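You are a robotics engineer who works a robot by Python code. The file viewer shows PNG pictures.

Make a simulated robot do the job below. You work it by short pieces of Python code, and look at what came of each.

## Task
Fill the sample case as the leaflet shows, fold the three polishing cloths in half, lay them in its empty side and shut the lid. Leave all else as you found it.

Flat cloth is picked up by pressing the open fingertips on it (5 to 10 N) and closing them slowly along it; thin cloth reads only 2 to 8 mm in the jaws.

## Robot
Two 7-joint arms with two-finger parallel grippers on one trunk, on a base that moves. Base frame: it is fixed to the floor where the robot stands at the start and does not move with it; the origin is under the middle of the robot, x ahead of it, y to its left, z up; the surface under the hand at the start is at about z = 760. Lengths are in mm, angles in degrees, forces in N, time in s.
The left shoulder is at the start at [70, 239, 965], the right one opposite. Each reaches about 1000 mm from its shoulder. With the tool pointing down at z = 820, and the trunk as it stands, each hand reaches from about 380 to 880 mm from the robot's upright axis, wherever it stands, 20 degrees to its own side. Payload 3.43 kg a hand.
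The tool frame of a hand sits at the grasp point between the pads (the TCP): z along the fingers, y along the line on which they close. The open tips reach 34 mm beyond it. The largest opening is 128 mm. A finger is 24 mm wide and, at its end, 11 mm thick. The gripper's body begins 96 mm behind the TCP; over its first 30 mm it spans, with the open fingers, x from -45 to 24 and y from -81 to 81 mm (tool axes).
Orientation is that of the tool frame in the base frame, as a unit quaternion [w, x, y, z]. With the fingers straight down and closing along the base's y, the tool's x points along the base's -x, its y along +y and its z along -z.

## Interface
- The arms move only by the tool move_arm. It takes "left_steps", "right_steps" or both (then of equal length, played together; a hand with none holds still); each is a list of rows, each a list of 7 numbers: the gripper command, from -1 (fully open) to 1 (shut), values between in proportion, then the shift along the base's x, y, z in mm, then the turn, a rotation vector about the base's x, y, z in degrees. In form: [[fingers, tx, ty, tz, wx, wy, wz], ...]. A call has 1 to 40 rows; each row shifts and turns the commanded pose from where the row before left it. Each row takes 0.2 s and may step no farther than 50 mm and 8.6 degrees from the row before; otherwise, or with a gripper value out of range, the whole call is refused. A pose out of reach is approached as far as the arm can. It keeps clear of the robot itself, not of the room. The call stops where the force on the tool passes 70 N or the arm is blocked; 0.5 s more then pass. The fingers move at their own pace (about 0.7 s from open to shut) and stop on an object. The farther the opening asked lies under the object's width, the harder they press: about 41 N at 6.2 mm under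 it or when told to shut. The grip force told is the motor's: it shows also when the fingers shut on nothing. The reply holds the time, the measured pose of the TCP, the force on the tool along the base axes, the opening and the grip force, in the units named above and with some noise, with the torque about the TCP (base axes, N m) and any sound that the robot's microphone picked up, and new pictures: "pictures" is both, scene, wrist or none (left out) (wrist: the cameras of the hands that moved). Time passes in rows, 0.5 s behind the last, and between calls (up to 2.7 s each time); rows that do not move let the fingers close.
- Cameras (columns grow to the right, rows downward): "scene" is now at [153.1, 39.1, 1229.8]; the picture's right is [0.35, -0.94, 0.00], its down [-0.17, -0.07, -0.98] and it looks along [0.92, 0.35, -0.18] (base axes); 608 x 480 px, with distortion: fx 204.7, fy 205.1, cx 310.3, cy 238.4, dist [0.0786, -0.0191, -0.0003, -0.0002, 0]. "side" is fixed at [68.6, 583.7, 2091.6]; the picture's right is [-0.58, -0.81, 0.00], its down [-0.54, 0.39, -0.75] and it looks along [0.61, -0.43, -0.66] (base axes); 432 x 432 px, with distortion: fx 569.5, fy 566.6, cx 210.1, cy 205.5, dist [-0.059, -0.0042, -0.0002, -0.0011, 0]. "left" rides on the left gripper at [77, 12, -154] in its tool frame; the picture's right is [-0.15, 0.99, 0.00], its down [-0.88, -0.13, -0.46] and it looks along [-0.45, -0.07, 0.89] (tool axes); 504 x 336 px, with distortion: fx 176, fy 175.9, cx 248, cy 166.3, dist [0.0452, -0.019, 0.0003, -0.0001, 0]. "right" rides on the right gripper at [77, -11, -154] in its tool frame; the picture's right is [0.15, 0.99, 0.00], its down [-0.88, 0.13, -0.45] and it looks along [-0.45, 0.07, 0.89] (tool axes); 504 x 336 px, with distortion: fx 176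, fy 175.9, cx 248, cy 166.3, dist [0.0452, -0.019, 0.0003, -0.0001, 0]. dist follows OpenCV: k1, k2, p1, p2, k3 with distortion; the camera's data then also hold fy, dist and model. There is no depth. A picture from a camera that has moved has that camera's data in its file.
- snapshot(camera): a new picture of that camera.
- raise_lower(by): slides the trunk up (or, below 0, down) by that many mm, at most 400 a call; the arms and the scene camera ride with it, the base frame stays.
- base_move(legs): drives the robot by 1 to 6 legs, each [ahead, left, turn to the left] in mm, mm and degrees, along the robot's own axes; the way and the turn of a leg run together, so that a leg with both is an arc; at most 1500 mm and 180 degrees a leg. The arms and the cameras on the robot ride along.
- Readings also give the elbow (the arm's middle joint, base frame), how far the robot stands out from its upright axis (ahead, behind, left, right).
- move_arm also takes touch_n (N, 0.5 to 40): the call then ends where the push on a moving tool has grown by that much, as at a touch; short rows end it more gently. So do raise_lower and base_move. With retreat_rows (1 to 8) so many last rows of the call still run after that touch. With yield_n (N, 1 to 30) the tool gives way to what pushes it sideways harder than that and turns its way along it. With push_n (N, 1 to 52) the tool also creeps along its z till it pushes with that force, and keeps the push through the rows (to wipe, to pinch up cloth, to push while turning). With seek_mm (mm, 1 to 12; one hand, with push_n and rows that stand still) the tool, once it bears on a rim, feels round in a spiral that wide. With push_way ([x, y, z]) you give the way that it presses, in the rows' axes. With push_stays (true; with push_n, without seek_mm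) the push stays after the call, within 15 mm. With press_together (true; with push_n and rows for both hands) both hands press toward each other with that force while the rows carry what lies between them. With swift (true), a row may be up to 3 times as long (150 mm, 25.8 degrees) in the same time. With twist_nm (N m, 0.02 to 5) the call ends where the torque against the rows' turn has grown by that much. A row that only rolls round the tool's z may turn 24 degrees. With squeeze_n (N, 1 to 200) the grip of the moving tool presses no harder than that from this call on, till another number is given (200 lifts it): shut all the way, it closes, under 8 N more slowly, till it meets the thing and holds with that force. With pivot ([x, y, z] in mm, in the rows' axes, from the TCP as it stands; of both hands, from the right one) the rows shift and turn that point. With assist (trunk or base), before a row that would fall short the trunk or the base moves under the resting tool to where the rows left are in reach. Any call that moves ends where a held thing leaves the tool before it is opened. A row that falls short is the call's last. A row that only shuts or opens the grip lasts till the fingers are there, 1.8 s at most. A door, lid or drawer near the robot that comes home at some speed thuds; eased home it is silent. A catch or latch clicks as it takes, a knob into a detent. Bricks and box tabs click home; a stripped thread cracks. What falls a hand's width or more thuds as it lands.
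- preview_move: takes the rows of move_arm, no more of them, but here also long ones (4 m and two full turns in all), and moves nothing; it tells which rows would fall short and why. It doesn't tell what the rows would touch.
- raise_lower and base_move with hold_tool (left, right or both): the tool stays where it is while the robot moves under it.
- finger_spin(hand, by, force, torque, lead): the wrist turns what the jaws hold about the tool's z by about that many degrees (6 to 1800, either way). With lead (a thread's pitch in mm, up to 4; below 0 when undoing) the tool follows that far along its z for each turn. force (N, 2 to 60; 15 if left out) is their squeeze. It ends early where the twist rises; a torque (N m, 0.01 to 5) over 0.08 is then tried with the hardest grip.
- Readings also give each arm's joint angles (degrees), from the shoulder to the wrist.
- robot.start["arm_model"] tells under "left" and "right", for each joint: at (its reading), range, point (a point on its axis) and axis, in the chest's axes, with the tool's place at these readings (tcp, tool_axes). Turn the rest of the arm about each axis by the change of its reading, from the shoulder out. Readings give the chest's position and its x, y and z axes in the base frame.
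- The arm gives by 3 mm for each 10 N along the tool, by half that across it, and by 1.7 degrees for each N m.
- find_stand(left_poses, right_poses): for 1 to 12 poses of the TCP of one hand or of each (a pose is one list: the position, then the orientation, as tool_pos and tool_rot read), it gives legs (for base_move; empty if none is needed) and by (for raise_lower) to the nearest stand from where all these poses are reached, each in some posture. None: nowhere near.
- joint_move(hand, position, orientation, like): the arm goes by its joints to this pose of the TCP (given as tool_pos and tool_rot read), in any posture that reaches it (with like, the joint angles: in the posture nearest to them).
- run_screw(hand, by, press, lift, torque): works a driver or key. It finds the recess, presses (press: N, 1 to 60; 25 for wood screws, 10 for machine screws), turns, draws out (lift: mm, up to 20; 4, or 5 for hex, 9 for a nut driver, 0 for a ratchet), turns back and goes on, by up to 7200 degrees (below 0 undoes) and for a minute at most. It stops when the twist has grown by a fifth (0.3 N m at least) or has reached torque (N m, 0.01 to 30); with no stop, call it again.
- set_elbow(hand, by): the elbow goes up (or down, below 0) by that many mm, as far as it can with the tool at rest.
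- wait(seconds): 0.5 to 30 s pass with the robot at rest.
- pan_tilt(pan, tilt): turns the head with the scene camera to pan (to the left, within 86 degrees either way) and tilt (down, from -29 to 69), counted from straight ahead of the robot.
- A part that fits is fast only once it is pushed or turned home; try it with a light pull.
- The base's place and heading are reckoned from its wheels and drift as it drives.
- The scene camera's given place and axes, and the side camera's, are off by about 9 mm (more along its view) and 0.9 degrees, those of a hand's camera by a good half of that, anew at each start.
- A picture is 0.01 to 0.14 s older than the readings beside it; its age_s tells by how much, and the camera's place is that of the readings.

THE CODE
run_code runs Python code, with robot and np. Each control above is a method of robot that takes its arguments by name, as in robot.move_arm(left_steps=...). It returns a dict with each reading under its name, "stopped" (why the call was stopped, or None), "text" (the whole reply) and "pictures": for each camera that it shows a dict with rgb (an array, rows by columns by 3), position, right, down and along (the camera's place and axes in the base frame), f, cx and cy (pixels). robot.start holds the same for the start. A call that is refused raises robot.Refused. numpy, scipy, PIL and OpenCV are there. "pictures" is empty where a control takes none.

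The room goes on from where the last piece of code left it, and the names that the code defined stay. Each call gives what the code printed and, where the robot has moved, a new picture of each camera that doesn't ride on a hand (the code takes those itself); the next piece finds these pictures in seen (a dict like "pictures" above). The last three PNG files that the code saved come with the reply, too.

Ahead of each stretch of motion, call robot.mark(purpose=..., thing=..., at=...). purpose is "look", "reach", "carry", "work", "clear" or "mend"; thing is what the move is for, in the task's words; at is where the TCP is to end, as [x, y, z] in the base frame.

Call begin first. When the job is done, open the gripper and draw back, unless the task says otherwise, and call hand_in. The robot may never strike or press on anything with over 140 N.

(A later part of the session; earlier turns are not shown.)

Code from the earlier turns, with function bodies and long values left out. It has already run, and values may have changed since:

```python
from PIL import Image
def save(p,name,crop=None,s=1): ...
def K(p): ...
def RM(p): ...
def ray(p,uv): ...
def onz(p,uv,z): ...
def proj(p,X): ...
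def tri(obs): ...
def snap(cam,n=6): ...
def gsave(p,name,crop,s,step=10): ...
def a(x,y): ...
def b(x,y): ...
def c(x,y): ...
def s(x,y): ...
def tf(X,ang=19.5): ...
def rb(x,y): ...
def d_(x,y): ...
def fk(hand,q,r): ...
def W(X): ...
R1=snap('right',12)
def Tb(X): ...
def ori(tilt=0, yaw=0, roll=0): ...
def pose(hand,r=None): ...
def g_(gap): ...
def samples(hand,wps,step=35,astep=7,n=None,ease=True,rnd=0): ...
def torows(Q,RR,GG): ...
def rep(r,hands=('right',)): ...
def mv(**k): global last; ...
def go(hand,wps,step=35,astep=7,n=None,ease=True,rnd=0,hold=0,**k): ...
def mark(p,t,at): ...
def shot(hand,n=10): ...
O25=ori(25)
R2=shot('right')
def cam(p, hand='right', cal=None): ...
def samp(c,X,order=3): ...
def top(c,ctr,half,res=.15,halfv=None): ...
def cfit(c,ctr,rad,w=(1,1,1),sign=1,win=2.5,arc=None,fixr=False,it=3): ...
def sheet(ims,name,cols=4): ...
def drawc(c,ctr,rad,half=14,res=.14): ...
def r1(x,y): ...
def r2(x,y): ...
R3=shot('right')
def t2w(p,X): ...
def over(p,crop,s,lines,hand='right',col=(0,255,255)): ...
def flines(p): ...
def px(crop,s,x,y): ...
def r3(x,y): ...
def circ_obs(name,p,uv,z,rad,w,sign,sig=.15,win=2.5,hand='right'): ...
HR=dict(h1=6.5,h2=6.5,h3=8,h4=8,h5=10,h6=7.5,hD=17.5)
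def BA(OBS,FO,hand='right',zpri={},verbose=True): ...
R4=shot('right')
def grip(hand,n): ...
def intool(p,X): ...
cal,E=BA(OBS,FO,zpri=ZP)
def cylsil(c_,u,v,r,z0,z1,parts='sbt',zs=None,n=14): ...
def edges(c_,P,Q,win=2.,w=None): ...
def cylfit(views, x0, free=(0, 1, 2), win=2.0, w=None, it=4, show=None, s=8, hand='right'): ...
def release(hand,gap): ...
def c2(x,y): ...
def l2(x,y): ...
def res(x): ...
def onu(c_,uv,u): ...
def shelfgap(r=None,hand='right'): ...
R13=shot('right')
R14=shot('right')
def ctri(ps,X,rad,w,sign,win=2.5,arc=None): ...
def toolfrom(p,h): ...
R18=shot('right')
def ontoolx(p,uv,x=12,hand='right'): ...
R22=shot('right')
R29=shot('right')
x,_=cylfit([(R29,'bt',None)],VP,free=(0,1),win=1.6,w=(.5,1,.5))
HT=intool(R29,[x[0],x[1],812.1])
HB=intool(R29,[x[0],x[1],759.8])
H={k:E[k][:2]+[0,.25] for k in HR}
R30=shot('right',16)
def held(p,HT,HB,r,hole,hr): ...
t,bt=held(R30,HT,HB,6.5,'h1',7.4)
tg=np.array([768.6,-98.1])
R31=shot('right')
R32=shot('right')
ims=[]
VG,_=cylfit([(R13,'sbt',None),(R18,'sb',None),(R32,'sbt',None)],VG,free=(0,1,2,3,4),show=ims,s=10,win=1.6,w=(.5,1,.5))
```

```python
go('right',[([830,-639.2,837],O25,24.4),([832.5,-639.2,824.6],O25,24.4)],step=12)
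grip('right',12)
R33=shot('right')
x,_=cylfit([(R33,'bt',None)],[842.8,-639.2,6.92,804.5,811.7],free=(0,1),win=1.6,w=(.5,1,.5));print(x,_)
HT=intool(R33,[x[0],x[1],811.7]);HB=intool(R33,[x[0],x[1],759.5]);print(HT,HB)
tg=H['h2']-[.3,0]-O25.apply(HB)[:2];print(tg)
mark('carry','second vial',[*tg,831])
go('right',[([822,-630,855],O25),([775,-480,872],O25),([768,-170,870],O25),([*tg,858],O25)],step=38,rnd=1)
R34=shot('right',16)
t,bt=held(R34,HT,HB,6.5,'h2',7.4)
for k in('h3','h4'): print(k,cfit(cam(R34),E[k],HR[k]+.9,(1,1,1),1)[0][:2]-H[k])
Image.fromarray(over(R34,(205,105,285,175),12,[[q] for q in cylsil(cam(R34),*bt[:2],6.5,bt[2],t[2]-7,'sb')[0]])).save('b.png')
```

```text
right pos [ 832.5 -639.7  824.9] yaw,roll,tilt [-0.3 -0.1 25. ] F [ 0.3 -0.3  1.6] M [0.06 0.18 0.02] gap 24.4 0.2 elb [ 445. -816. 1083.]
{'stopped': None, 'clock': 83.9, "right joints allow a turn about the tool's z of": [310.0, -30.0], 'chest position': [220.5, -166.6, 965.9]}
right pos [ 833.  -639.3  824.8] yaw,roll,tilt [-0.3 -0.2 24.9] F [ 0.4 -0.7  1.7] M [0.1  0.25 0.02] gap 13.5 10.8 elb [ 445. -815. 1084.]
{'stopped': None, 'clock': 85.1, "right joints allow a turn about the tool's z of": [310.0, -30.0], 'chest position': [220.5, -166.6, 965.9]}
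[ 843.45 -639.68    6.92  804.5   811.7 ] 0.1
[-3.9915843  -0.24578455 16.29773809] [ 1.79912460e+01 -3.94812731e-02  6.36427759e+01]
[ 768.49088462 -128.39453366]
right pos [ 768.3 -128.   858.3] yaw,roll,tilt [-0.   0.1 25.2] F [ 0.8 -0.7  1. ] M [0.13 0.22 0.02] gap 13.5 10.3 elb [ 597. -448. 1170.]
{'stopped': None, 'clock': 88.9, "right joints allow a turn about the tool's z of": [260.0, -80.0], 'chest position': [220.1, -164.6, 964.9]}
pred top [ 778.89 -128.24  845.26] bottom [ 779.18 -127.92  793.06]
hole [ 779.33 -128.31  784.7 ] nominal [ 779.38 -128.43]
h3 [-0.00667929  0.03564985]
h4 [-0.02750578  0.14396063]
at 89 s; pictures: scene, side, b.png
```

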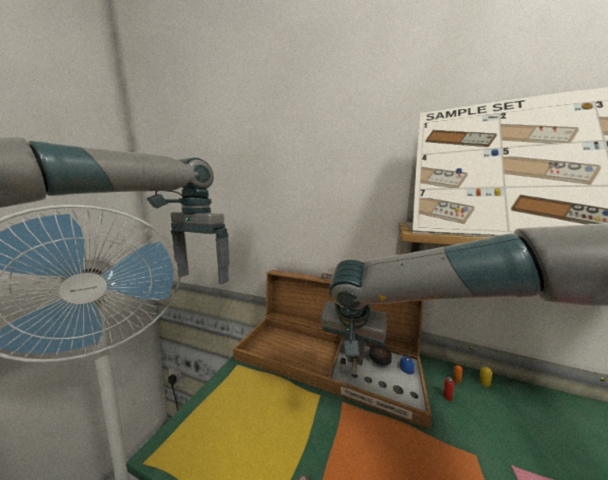

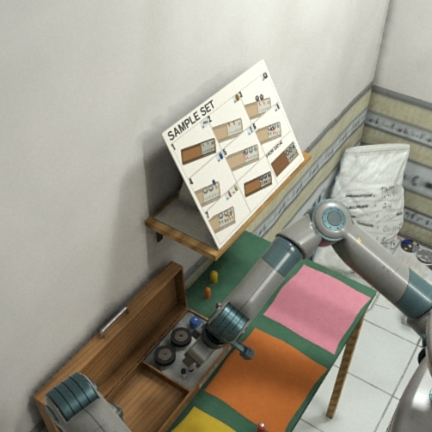

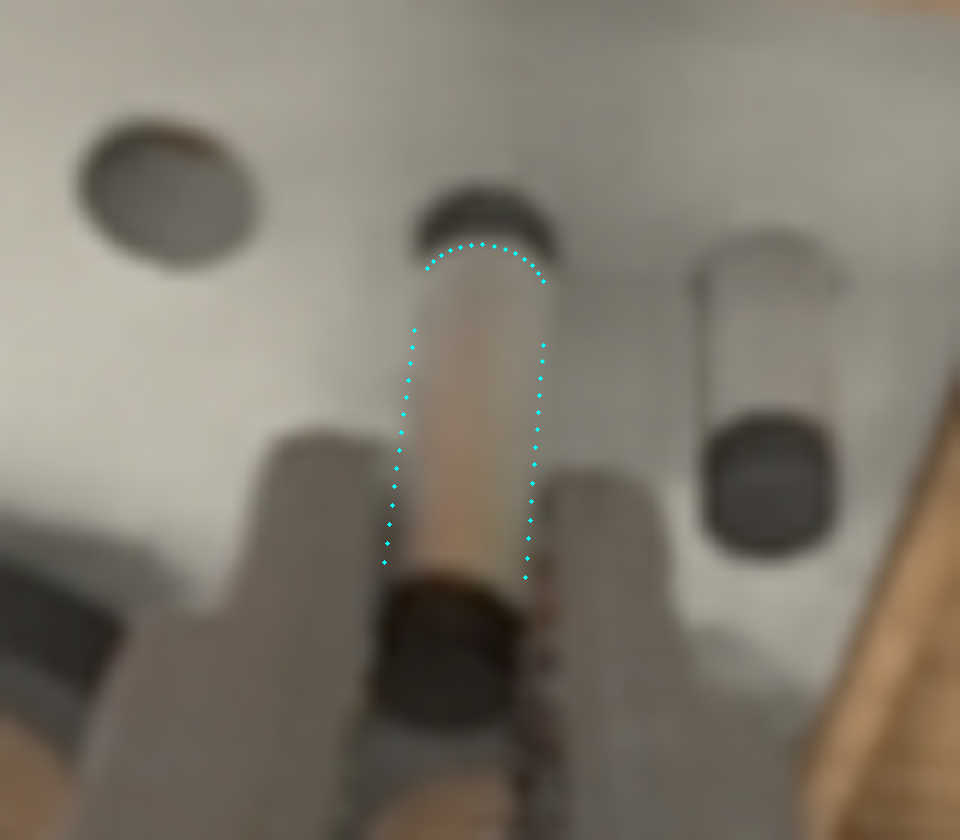

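```python
print(cylfit([(R30,'b',None)],[779.17,-98.73,6.8,793.11,838],free=(0,1),win=1.6,w=(-1,-1,-1)))
print(cylfit([(R34,'b',None)],[*bt[:2],6.8,bt[2],838],free=(0,1),win=1.6,w=(-1,-1,-1)))
print(cylfit([(R30,'b',None)],[779.64,-98.43,6.9,838.21,845.4],free=(0,1),win=1.6,w=(1,1,1)))
print(cylfit([(R34,'b',None)],[*t[:2],6.9,t[2]-7.2,t[2]],free=(0,1),win=1.6,w=(1,1,1)))
sheet([over(p,(220,110,270,175),12,[]) for p in (R29,R30,R33,R34)],'a.png')
```

```text
(array([779.01, -98.45,   6.8 , 793.11, 838.  ]), 0.01)
(array([ 778.5 , -127.69,    6.8 ,  793.06,  838.  ]), 0.01)
(array([779.89, -98.3 ,   6.9 , 838.21, 845.4 ]), 0.01)
(array([ 779.07, -128.36,    6.9 ,  838.06,  845.26]), 0.09)
at 89 s; pictures: none, as the robot has not moved
```

```python
tg=np.array([768.8,-128.4])
go('right',[([*tg,854],O25),([*tg,831.5],O25)],step=3.5,ease=False,touch_n=4)
R35=shot('right');gsave(R35,'a.png',(200,100,290,180),8,step=10)
ims=[]
print('redA',cylfit([(R3,'sb',(763,797)),(R2,'sb',(763,797))],[538.5,-89.4,8.3,760,807],free=(0,1,2),show=ims,s=6,win=2.5))
print(ctri([R1,R2,R3,R4],[538.5,-89.4,810],4.3,(0,1,1),-1,2))
sheet(ims,'b.png')
```

```text
right pos [ 768.9 -128.3  831.4] yaw,roll,tilt [ 0.1  0.2 25.2] F [ 1.  -0.7  1.2] M [0.13 0.28 0.03] gap 13.5 10.8 elb [ 604. -446. 1156.]
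{'stopped': None, 'clock': 91.0, "right joints allow a turn about the tool's z of": [260.0, -80.0], 'chest position': [220.2, -164.7, 964.9]}
redA (array([538.94, -89.34,   9.26, 760.  , 807.  ]), 0.2)
(array([538.9, -89.5, 809.3]), [[0.3, 0.1], [-0.3, -0.2], [-0.1, -0.1], [-0.3, -0.2]])
at 91 s; pictures: scene, side, a.png, b.png
```

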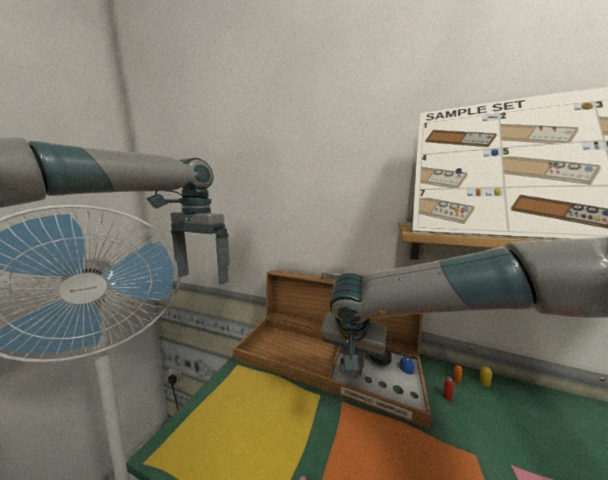

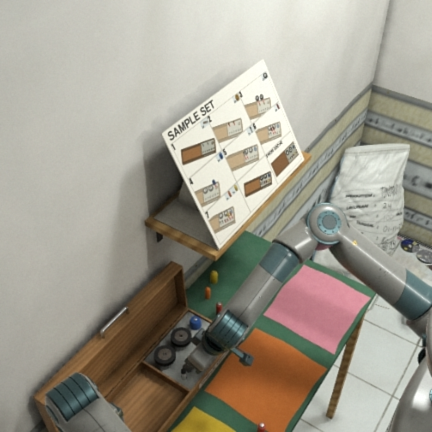

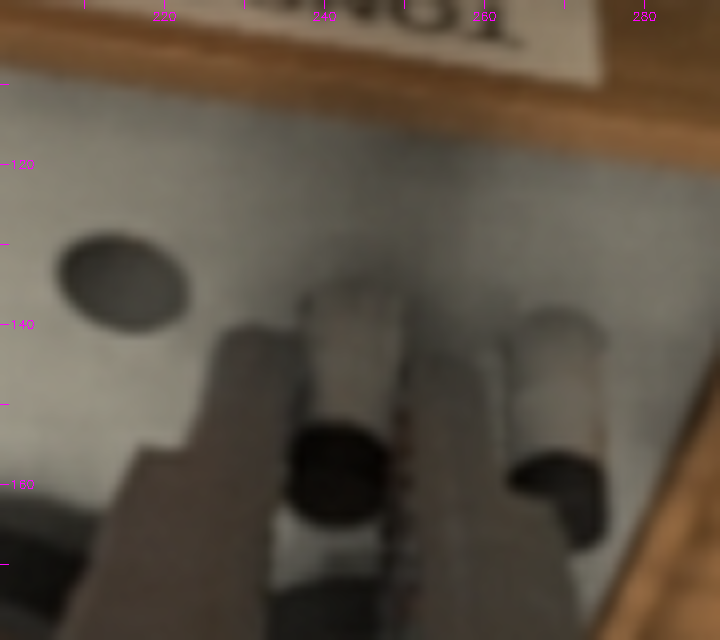

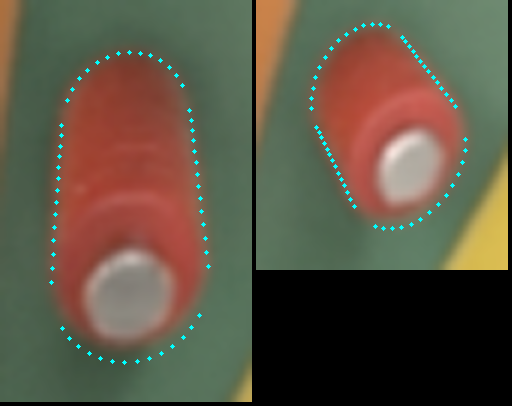

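```python
def preview(hand,wps,**k):
    rows=torows(*samples(hand,wps,**k));print(robot.preview_move(**{hand+'_steps':rows})['text'])
mark('clear','second vial',[752,-128.4,864])
release('right',19.5)
wps=[([752,-128.4,866],O25,19.5),([600,-100,866],O25,30),([524,-89.4,860],O25,30),([522,-89.4,848],O25,30)]
preview('right',wps+[([528.5,-89.4,822],O25,28)])
mark('reach','first red cell',[528.5,-89.4,822])
go('right',wps,step=38,rnd=1)
R36=shot('right');gsave(R36,'a.png',(200,100,290,180),8,step=10)
print(ctri([R2,R3,R4,R36],[538.9,-89.4,809.3],4.3,(0,1,1),-1,2))
print(cylfit([(R36,'sb',(763,797))],[538.9,-89.4,9,760,807],free=(0,1,2),win=2))
```

```text
right pos [ 767.9 -128.1  831.2] yaw,roll,tilt [ 0.1  0.2 25.2] F [ 1.4 -0.8  1.5] M [0.16 0.33 0.04] gap 19.5 0.1 elb [ 604. -446. 1156.]
{'stopped': None, 'clock': 91.5, "right joints allow a turn about the tool's z of": [260.0, -80.0], 'chest position': [220.1, -164.7, 964.9]}
every row is in reach
right pos [522.3 -89.9 848.4] yaw,roll,tilt [ 0.2  0.  24.9] F [ 1.3 -0.6  1.4] M [0.09 0.32 0.01] gap 29.4 0.1 elb [ 535. -360. 1235.]
{'stopped': None, 'clock': 94.3, "right joints allow a turn about the tool's z of": [200.0, -120.0], 'chest position': [219.5, -164.7, 965.3]}
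(array([538.8, -89.4, 809.9]), [[0.0, -0.2], [0.1, 0.2], [-0.0, 0.2], [-0.0, -0.1]])
(array([539.44, -89.75,   9.2 , 760.  , 807.  ]), 0.1)
at 94 s; pictures: scene, side, a.png
```

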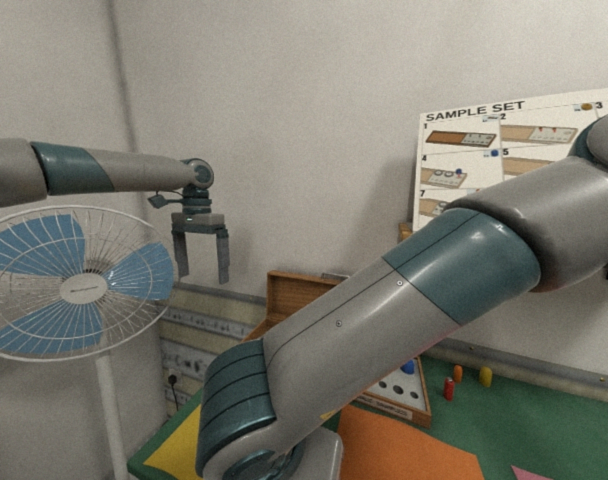

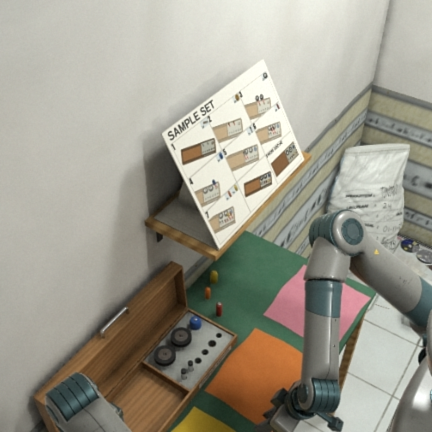

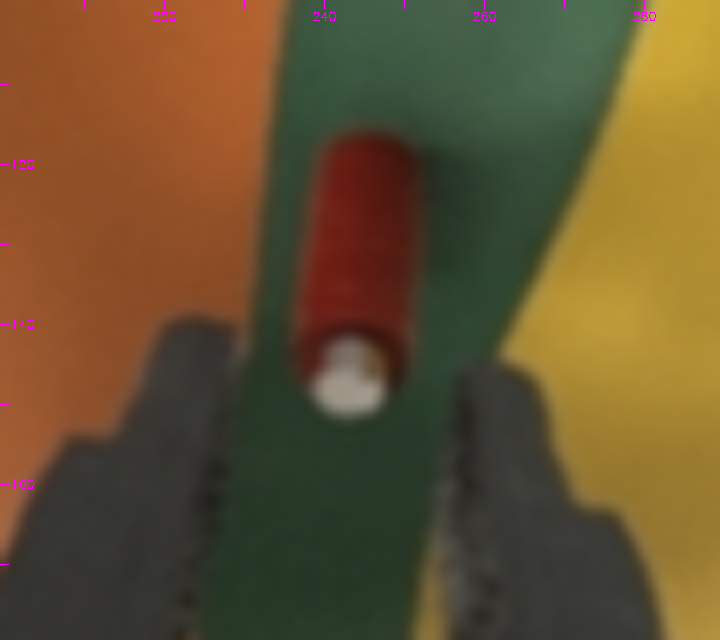

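```python
go('right',[([526,-89.6,835],O25,28),([529,-89.6,819.5],O25,28)],step=12)
R37a=shot('right')
grip('right',18)
R37=shot('right');ims=[]
print(cylfit([(R37a,'sb',(763,782)),(R36,'sb',(763,797)),(R3,'sb',(763,797)),(R4,'sb',(763,797))],[539,-89.6,9,760,804],free=(0,1,2,3),win=2,w=(-1,1,0),show=ims))
for p in (R37a,R37): print(cylfit([(p,'sb',(763,778))],[539,-89.6,9.1,760,804],free=(0,1),win=2,w=(-1,1,0),show=ims))
sheet(ims,'a.png',6)
```

```text
right pos [528.8 -88.9 819.8] yaw,roll,tilt [-0.3 -0.1 24.8] F [ 0.8 -0.3  1.7] M [0.07 0.28 0.  ] gap 29.4 0.0 elb [ 546. -349. 1218.]
{'stopped': None, 'clock': 95.7, "right joints allow a turn about the tool's z of": [220.0, -120.0], 'chest position': [219.5, -164.6, 965.3]}
right pos [528.7 -89.2 819.7] yaw,roll,tilt [-0.3 -0.  24.9] F [ 0.8 -0.5  3.5] M [0.16 0.31 0.03] gap 16.6 15.7 elb [ 545. -349. 1218.]
{'stopped': None, 'clock': 97.1, "right joints allow a turn about the tool's z of": [220.0, -120.0], 'chest position': [219.3, -164.8, 965.4]}
(array([538.52, -89.56,   9.14, 761.13, 804.  ]), 0.1)
(array([539.32, -89.63,   9.1 , 760.  , 804.  ]), 0.1)
(array([539.15, -89.59,   9.1 , 760.  , 804.  ]), 0.21)
at 97 s; pictures: scene, side
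```

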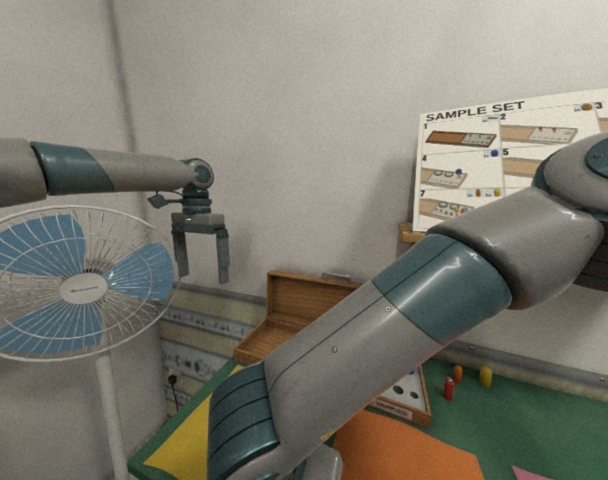

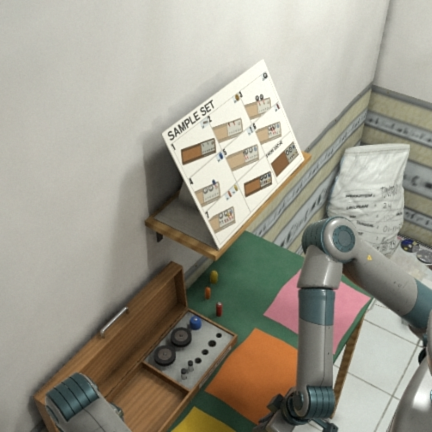

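```python
HT=intool(R37,[538.7,-89.55,804]);HB=intool(R37,[538.7,-89.55,760.6]);print(HT,HB)
tg=H['h3']-[.1,0]-O25.apply(HB)[:2];print(tg)
mark('carry','first red cell',[*tg,825])
go('right',[([535,-92,845],O25),([660,-145,866],O25),([752,-161.3,866],O25),([*tg,852],O25)],step=36,rnd=1)
R38=shot('right',16)
t,bt=held(R38,HT,HB,9,'h3',9.4)
for k in('h4','h5'): print(k,cfit(cam(R38),E[k],HR[k]+1.2,(1,1,1),1)[0][:2]-H[k])
print(cylfit([(R38,'sb',(bt[2]+8,bt[2]+20))],[*bt[:2],9.0,bt[2],t[2]],free=(0,1),win=1.6,w=(-1,1,0)))
Image.fromarray(over(R38,(205,105,285,175),12,[[q] for q in cylsil(cam(R38),*bt[:2],8.9,bt[2],t[2],'sb')[0]])).save('b.png')
```

```text
[-2.49066752 -0.314682   18.47348718] [15.81196759 -0.31025786 57.82540617]
[ 769.42965597 -161.11288279]
right pos [ 769.6 -161.7  851.6] yaw,roll,tilt [ 0.1 -0.2 24.9] F [ 0.6 -0.   1.2] M [ 0.    0.21 -0.02] gap 16.6 15.6 elb [ 596. -477. 1172.]
{'stopped': None, 'clock': 99.6, "right joints allow a turn about the tool's z of": [260.0, -80.0], 'chest position': [220.1, -164.9, 965.1]}
pred top [ 779.62 -162.01  835.9 ] bottom [ 779.62 -162.17  792.5 ]
hole [ 779.45 -161.43  784.7 ] nominal [ 779.64 -161.42]
h4 [-0.32804528 -0.01654855]
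h5 [-0.26656654  0.07996747]
(array([ 779.35, -162.08,    9.  ,  792.5 ,  835.9 ]), 0.5)
at 100 s; pictures: scene, side, b.png
```

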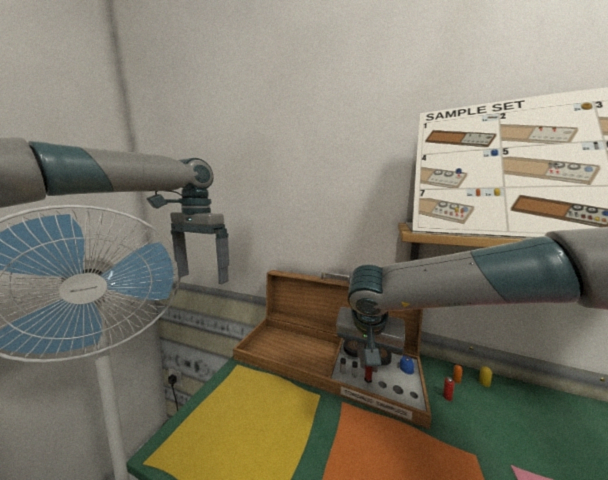

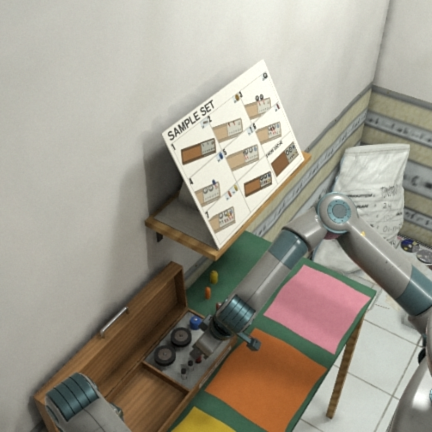

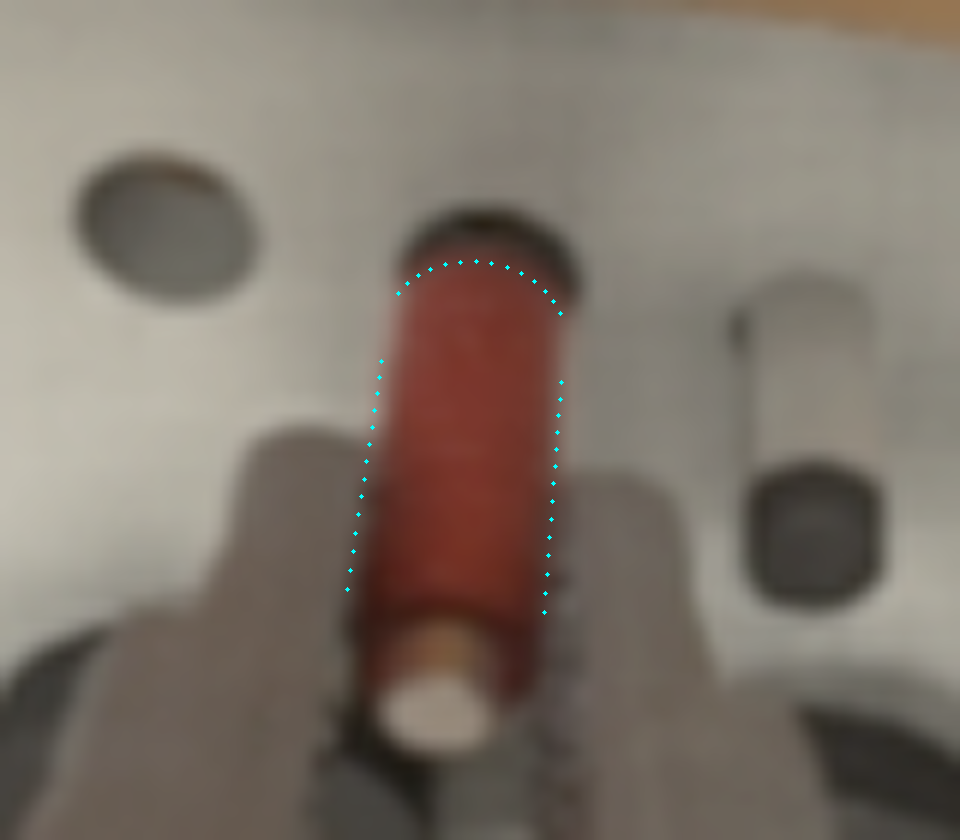

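```python
for p in (R37,R38): print([tuple(int(v) for v in p['rgb'][y,244]) for y in range(120,131)])
sheet([over(p,(220,110,270,175),12,[]) for p in (R37,R38)],'a.png')
mark('carry','first red cell',[*tg,825])
```

```text
[(52, 76, 56), (50, 74, 54), (50, 73, 53), (50, 71, 52), (52, 67, 50), (59, 62, 47), (64, 47, 35), (66, 29, 20), (71, 21, 13), (76, 22, 14), (80, 24, 17)]
[(100, 94, 84), (91, 86, 76), (53, 48, 41), (21, 17, 11), (29, 22, 17), (46, 29, 24), (63, 31, 26), (75, 30, 24), (80, 29, 22), (84, 30, 23), (87, 32, 25)]
at 100 s; pictures: a.png
```

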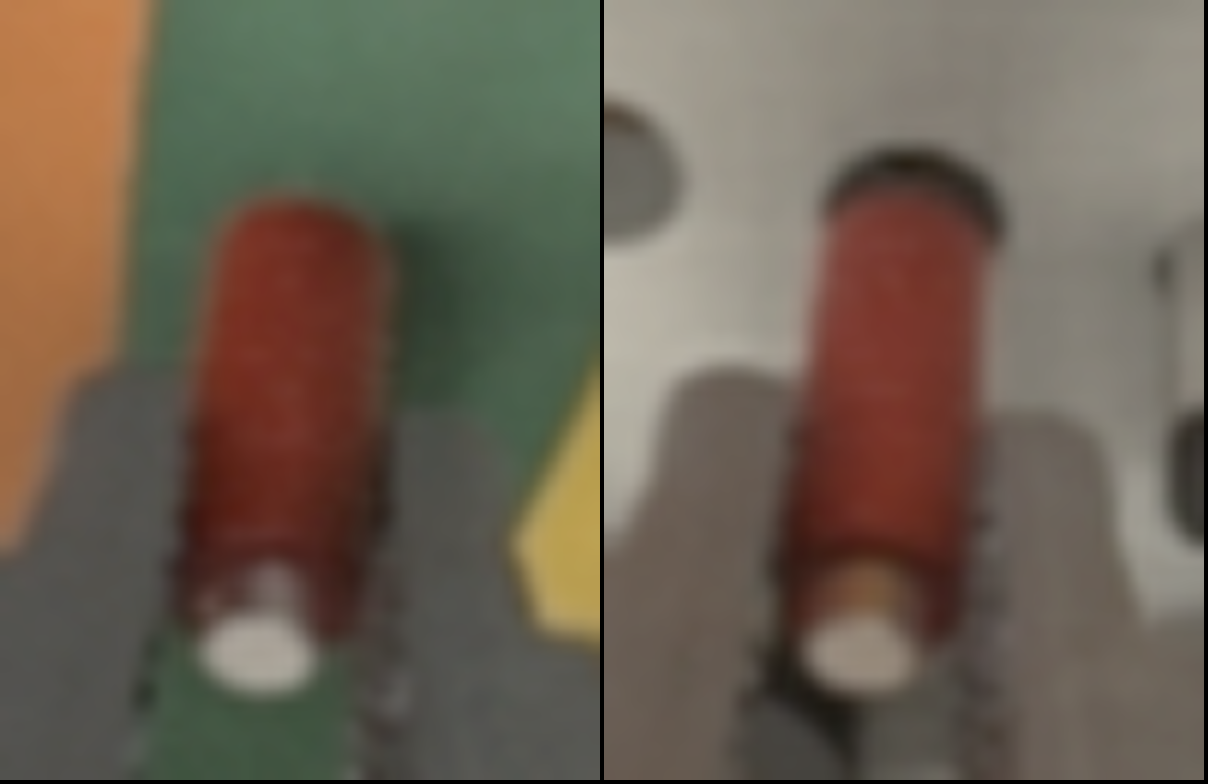

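```python
tg=np.array([769.6,-161.1])
go('right',[([*tg,848],O25),([*tg,825.5],O25)],step=3.5,ease=False,touch_n=4)
R39=shot('right');gsave(R39,'a.png',(200,100,290,180),8,step=10)
```

```text
right pos [ 769.7 -160.7  825.6] yaw,roll,tilt [ 0.3 -0.2 24.9] F [ 1.4 -0.4  2.3] M [0.13 0.44 0.04] gap 16.9 15.1 elb [ 604. -474. 1158.]
{'stopped': None, 'clock': 102.0, "right joints allow a turn about the tool's z of": [250.0, -80.0], 'chest position': [220.1, -164.9, 965.1]}
at 102 s; pictures: scene, side, a.png
```

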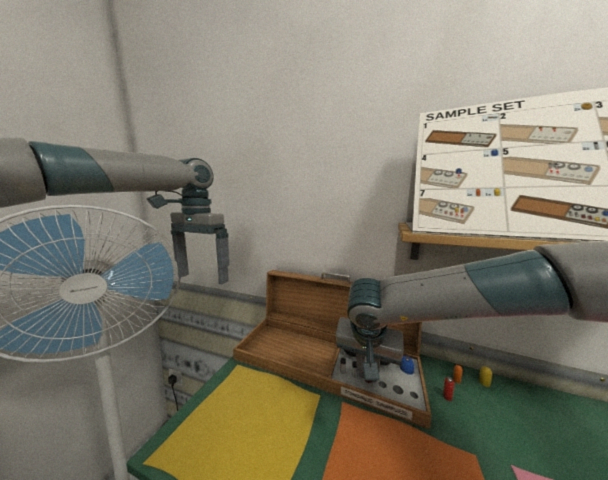

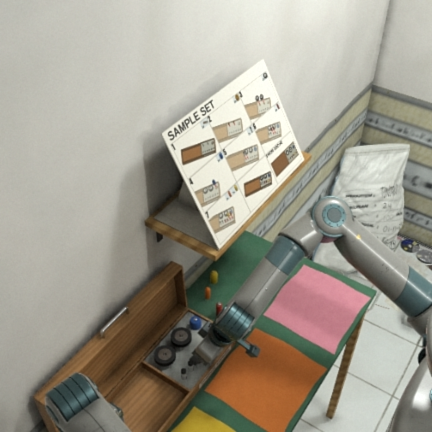

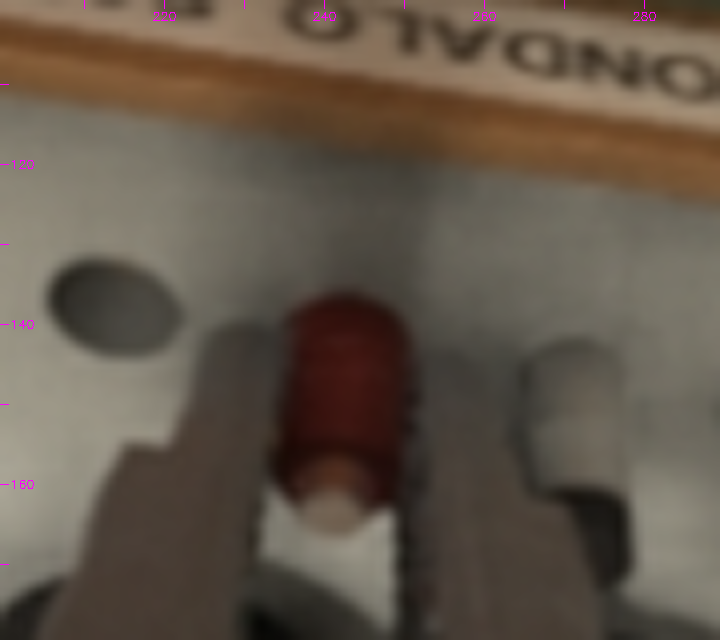

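```python
mark('clear','first red cell',[758,-161,862])
release('right',22.5)
mark('reach','second red cell',[821.5,-338,819.5])
go('right',[([759,-161,866],O25,22.5),([785,-260,864],O25,28),([810,-335,858],O25,28),([814,-338,847],O25,28)],step=36,rnd=1)
print(shelfgap())
R40=shot('right');gsave(R40,'a.png',(150,90,330,210),6,step=10)
print(ctri([R13,R40],[831.4,-338,809.5],4.3,(0,1,1),-1,2))
print(cylfit([(R40,'sb',(763,797))],[831.4,-338,9.1,760.3,804],free=(0,1,2),win=2,w=(-1,1,0)))
print(cylfit([(R40,'sb',(763,797)),(R13,'sb',(763,797)),(R22,'sb',(763,797))],[831.4,-338,9.1,760.3,804],free=(0,1,2,3),win=2,w=(-1,1,0)))
print(cfit(cam(R40),[831.4,-338,809.3],4.3,(0,1,1),-1,2,arc=np.arange(-100,101,8)),cfit(cam(R36),[538.7,-89.5,809.6],4.3,(0,1,1),-1,2,arc=np.arange(-100,101,8)))
```

```text
right pos [ 770.2 -161.2  824.5] yaw,roll,tilt [-0.4 -0.3 24.8] F [ 1.4 -0.1  1.4] M [ 0.01  0.3  -0.01] gap 22.9 0.0 elb [ 604. -473. 1158.]
{'stopped': None, 'clock': 102.8, "right joints allow a turn about the tool's z of": [250.0, -80.0], 'chest position': [220.1, -164.9, 965.1]}
right pos [ 814.2 -338.2  847.1] yaw,roll,tilt [ 0.3  0.4 25. ] F [ 1.  -0.2  1.4] M [ 0.03  0.27 -0.01] gap 28.9 0.1 elb [ 569. -635. 1154.]
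{'stopped': None, 'clock': 105.1, "right joints allow a turn about the tool's z of": [270.0, -70.0], 'chest position': [220.4, -165.5, 965.9]}
46
(array([ 832.1, -338.3,  810.5]), [[0.0, -0.2], [-0.0, 0.1]])
(array([ 832.22, -338.47,    8.77,  760.3 ,  804.  ]), 0.09)
(array([ 832.01, -338.46,    8.8 ,  760.48,  804.  ]), 0.1)
(array([ 833.80456244, -338.20057448,  809.3       ]), np.float64(4.265412991899298), np.float64(0.07332339844727143)) (array([539.19525287, -89.31614682, 809.6       ]), np.float64(4.9251032762996685), np.float64(0.07794631766531923))
at 105 s; pictures: scene, side, a.png
```

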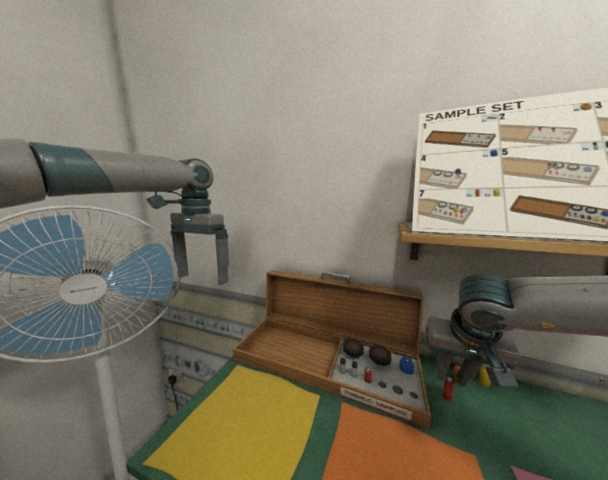

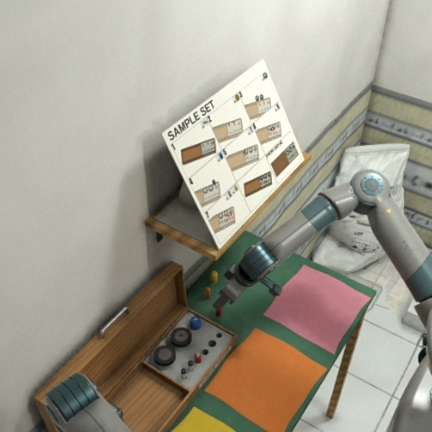

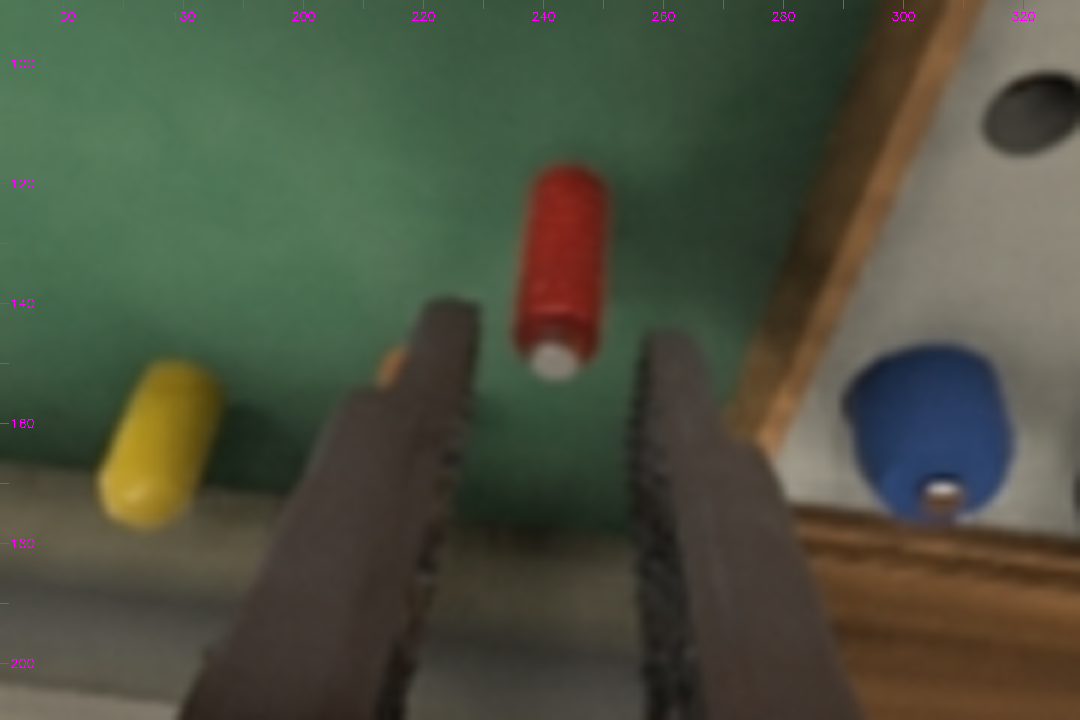

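```python
go('right',[([819,-338.4,834],O25,28),([822.2,-338.4,819.5],O25,28)],step=12)
R41a=shot('right')
grip('right',18)
R41=shot('right')
x0,_=cylfit([(R41a,'sb',(763,778))],[832.1,-338.4,8.8,760.4,804],free=(0,1),win=2,w=(-1,1,0));x1,_=cylfit([(R41,'sb',(763,778))],[832.1,-338.4,8.8,760.4,804],free=(0,1),win=2,w=(-1,1,0));print(x0,x1)
HT=intool(R41,[x1[0],x1[1],804]);HB=intool(R41,[x1[0],x1[1],760.4]);print(HT,HB)
tg=H['h4']-[.2,0]-O25.apply(HB)[:2];print(tg)
mark('carry','second red cell',[*tg,825])
go('right',[([812,-336,852],O25),([792,-305,866],O25),([772,-215,864],O25),([*tg,852],O25)],step=30,rnd=1)
R42=shot('right',16)
t,bt=held(R42,HT,HB,9,'h4',9.4)
for k in('h5','h6'): print(k,cfit(cam(R42),E[k],HR[k]+1.2,(1,1,1),1)[0][:2]-H[k])
print(cylfit([(R42,'sb',(bt[2]+8,bt[2]+20))],[*bt[:2],9.0,bt[2],t[2]],free=(0,1),win=1.6,w=(-1,1,0)))
Image.fromarray(over(R42,(205,105,285,175),12,[[q] for q in cylsil(cam(R42),*bt[:2],8.9,bt[2],t[2],'sb')[0]])).save('b.png')
```

```text
right pos [ 821.4 -338.1  819.8] yaw,roll,tilt [ 0.3 -0.  25.1] F [ 1.5 -0.8  1.2] M [0.14 0.34 0.03] gap 28.9 0.1 elb [ 579. -630. 1139.]
{'stopped': None, 'clock': 107.3, "right joints allow a turn about the tool's z of": [270.0, -70.0], 'chest position': [220.5, -165.5, 965.9]}
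right pos [ 821.3 -337.4  820.1] yaw,roll,tilt [-0.1 -0.1 25.4] F [1.1 0.1 0.9] M [-0.02  0.22 -0.06] gap 16.9 15.9 elb [ 579. -629. 1139.]
{'stopped': None, 'clock': 108.6, "right joints allow a turn about the tool's z of": [270.0, -70.0], 'chest position': [220.5, -165.5, 965.9]}
[ 832.3  -338.39    8.8   760.4   804.  ] [ 832.31 -337.83    8.8   760.4   804.  ]
[-3.05760683 -0.37783524 19.2757535 ] [15.64399848 -0.27565734 58.66102383]
[ 769.22491292 -194.12224728]
right pos [ 769.6 -193.8  852.1] yaw,roll,tilt [-0.   0.1 24.7] F [ 1.6 -0.7  0.5] M [0.13 0.33 0.04] gap 16.9 16.1 elb [ 594. -510. 1173.]
{'stopped': None, 'clock': 110.8, "right joints allow a turn about the tool's z of": [260.0, -80.0], 'chest position': [220.3, -164.9, 965.5]}
pred top [ 780.49 -194.19  835.87] bottom [ 779.98 -194.01  792.27]
hole [ 779.85 -194.47  784.7 ] nominal [ 780.04 -194.4 ]
h5 [-0.21028367 -0.11868974]
h6 [-0.26736773  0.11161442]
(array([ 780.03, -194.06,    9.  ,  792.27,  835.87]), 0.4)
at 111 s; pictures: scene, side, b.png
```

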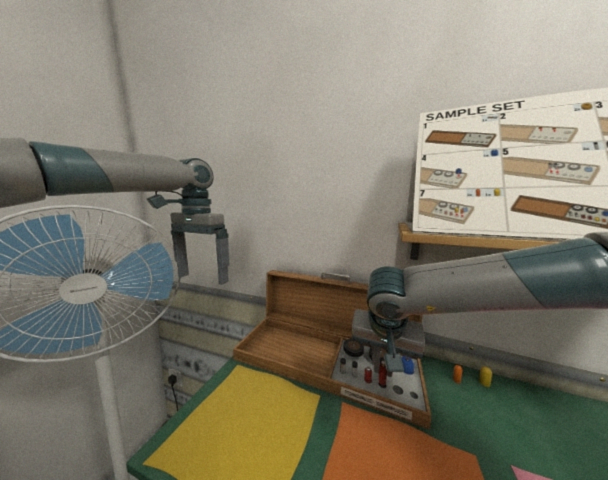

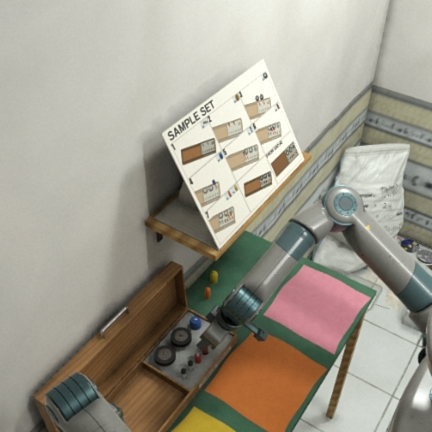

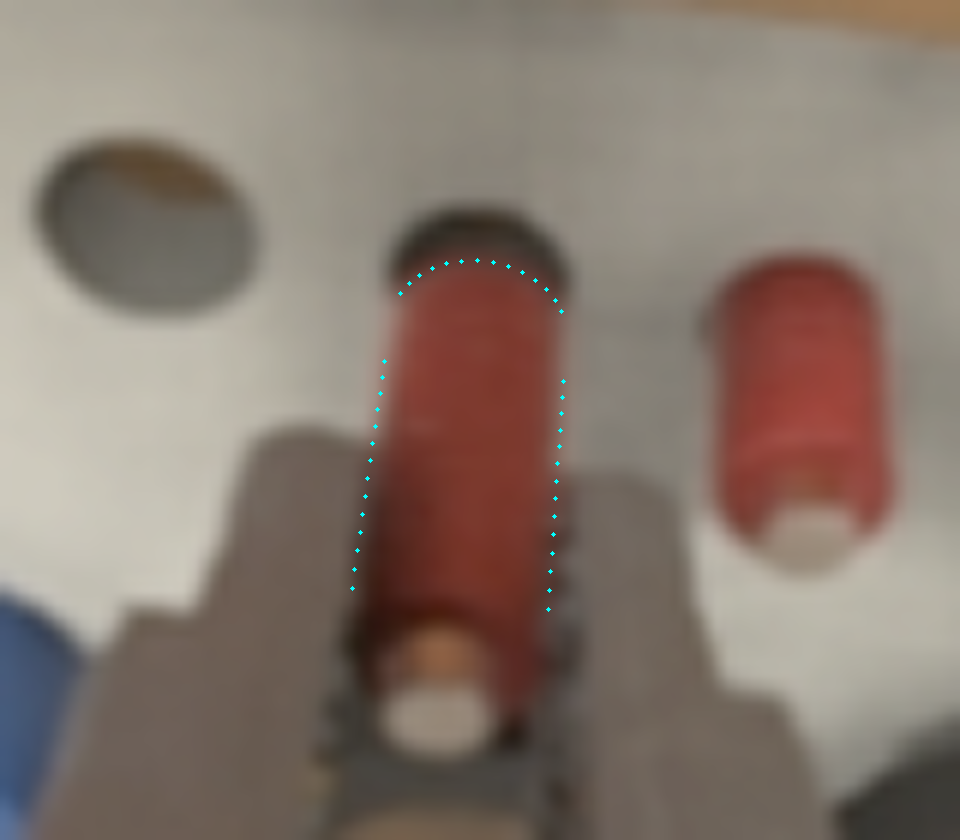

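```python
tg=np.array([769.2,-194.2])
go('right',[([*tg,848],O25),([*tg,826],O25)],step=3.5,ease=False,touch_n=4)
R43=shot('right');gsave(R43,'a.png',(200,100,290,180),8,step=10)
ims=[]
YE,_=cylfit([(R13,'rb',(762,790)),(R40,'sb',(762,790)),(R22,'sb',(762,790))],[916,-435.4,10.7,760.3,798],free=(0,1,2,3),show=ims,s=6,win=2.5);print(YE,_)
OR,_=cylfit([(R13,'sb',(762,790)),(R14,'sb',(762,790)),(R1,'s',(762,790))],[895,-372,7.8,760.3,798],free=(0,1,2),show=ims,s=6,win=2.5);print(OR,_)
sheet(ims,'b.png',6)
```

```text
right pos [ 769.5 -195.1  826.1] yaw,roll,tilt [-0.   0.1 25.1] F [0.9 0.  2. ] M [ 0.04  0.19 -0.02] gap 16.9 16.3 elb [ 599. -506. 1163.]
{'stopped': None, 'clock': 112.8, "right joints allow a turn about the tool's z of": [260.0, -80.0], 'chest position': [220.3, -165.0, 965.5]}
[ 916.8  -434.95   10.94  760.5   798.  ] 0.2
[ 895.78 -371.85    8.    760.3   798.  ] 0.2
at 113 s; pictures: scene, side, a.png, b.png
```

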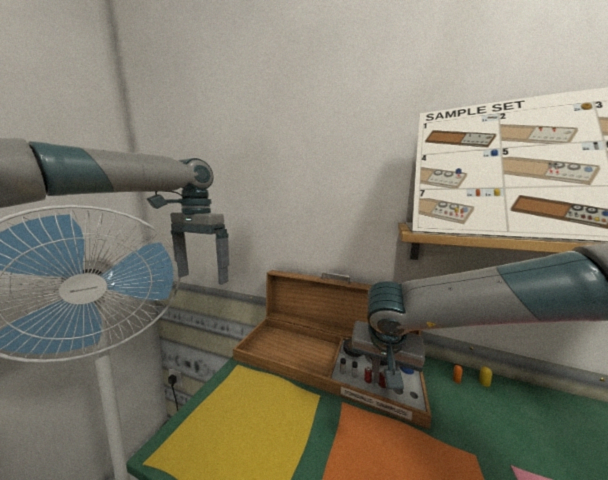

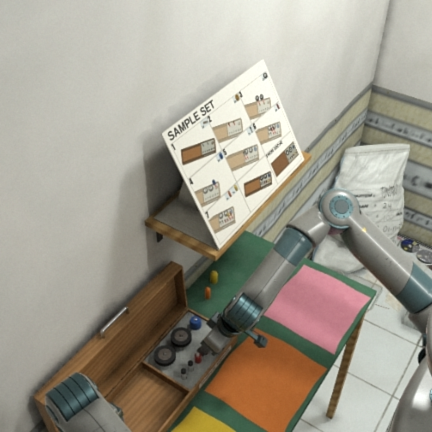

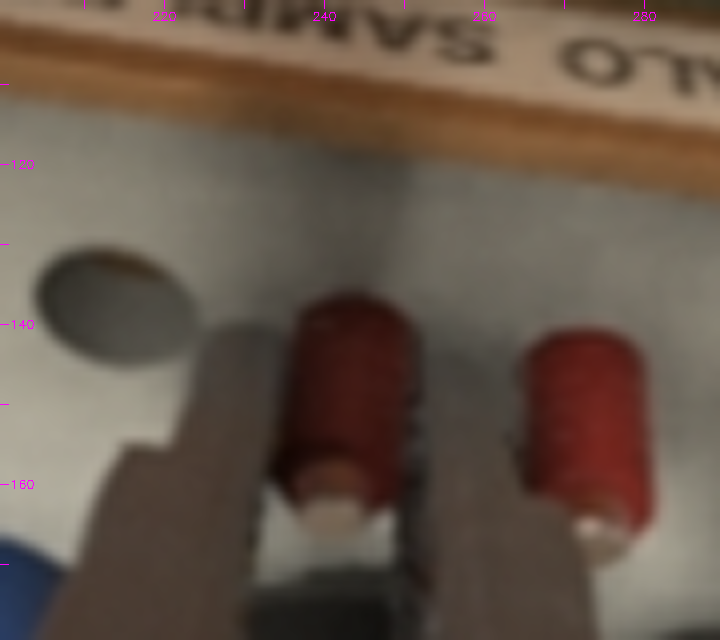

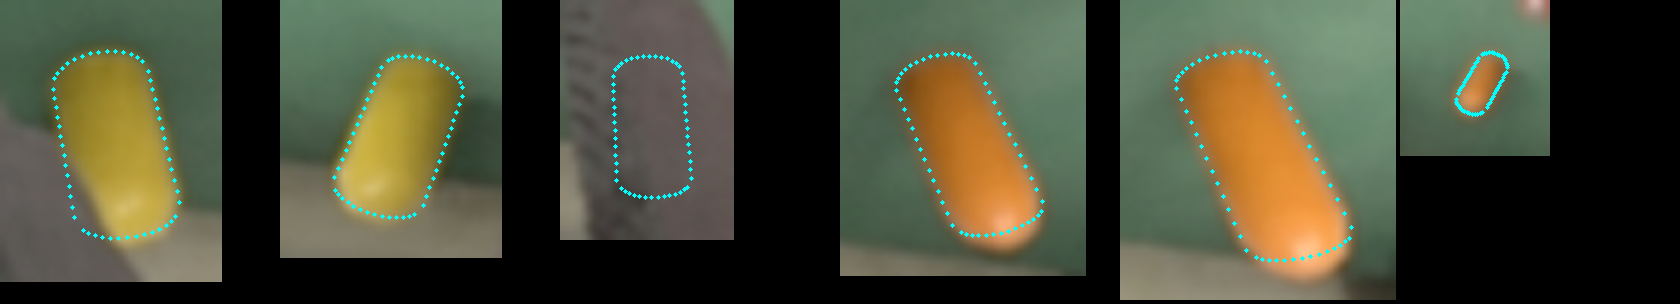

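```python
mark('clear','second red cell',[760,-195,862])
release('right',22.5)
mark('reach','orange peg',[886,-372,821])
go('right',[([761,-195,866],O25,22.5),([800,-310,862],O25,27),([862,-370,850],O25,27),([877,-372,843],O25,27)],step=36,rnd=1)
print(shelfgap())
R44=shot('right');gsave(R44,'a.png',(150,90,330,210),6,step=10)
print(cylfit([(R44,'sb',(763,792))],[895.8,-372,8,760.3,798],free=(0,1,2),win=2,w=(-1,.5,.5)))
print(cylfit([(R44,'sb',(763,792)),(R13,'sb',(763,792)),(R14,'sb',(763,792))],[895.8,-372,8,760.3,798],free=(0,1,2,3),win=2,w=(-1,.5,.5)))
```

```text
right pos [ 768.6 -194.9  824.9] yaw,roll,tilt [-0.   0.  25.1] F [ 1.5 -0.8  1.3] M [0.16 0.35 0.03] gap 22.9 0.0 elb [ 599. -506. 1163.]
{'stopped': None, 'clock': 113.3, "right joints allow a turn about the tool's z of": [260.0, -80.0], 'chest position': [220.3, -165.0, 965.4]}
right pos [ 877.4 -372.4  843.5] yaw,roll,tilt [ 0.1  0.  24.9] F [ 0.4 -0.3  1.4] M [ 0.04  0.19 -0.01] gap 26.0 0.0 elb [ 577. -639. 1133.]
{'stopped': None, 'clock': 115.8, "right joints allow a turn about the tool's z of": [280.0, -50.0], 'chest position': [220.6, -165.6, 964.9]}
22
(array([ 896.65, -371.91,    7.9 ,  760.3 ,  798.  ]), 0.07)
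(array([ 895.81, -371.92,    7.93,  760.69,  798.  ]), 0.1)
at 116 s; pictures: scene, side, a.png
```

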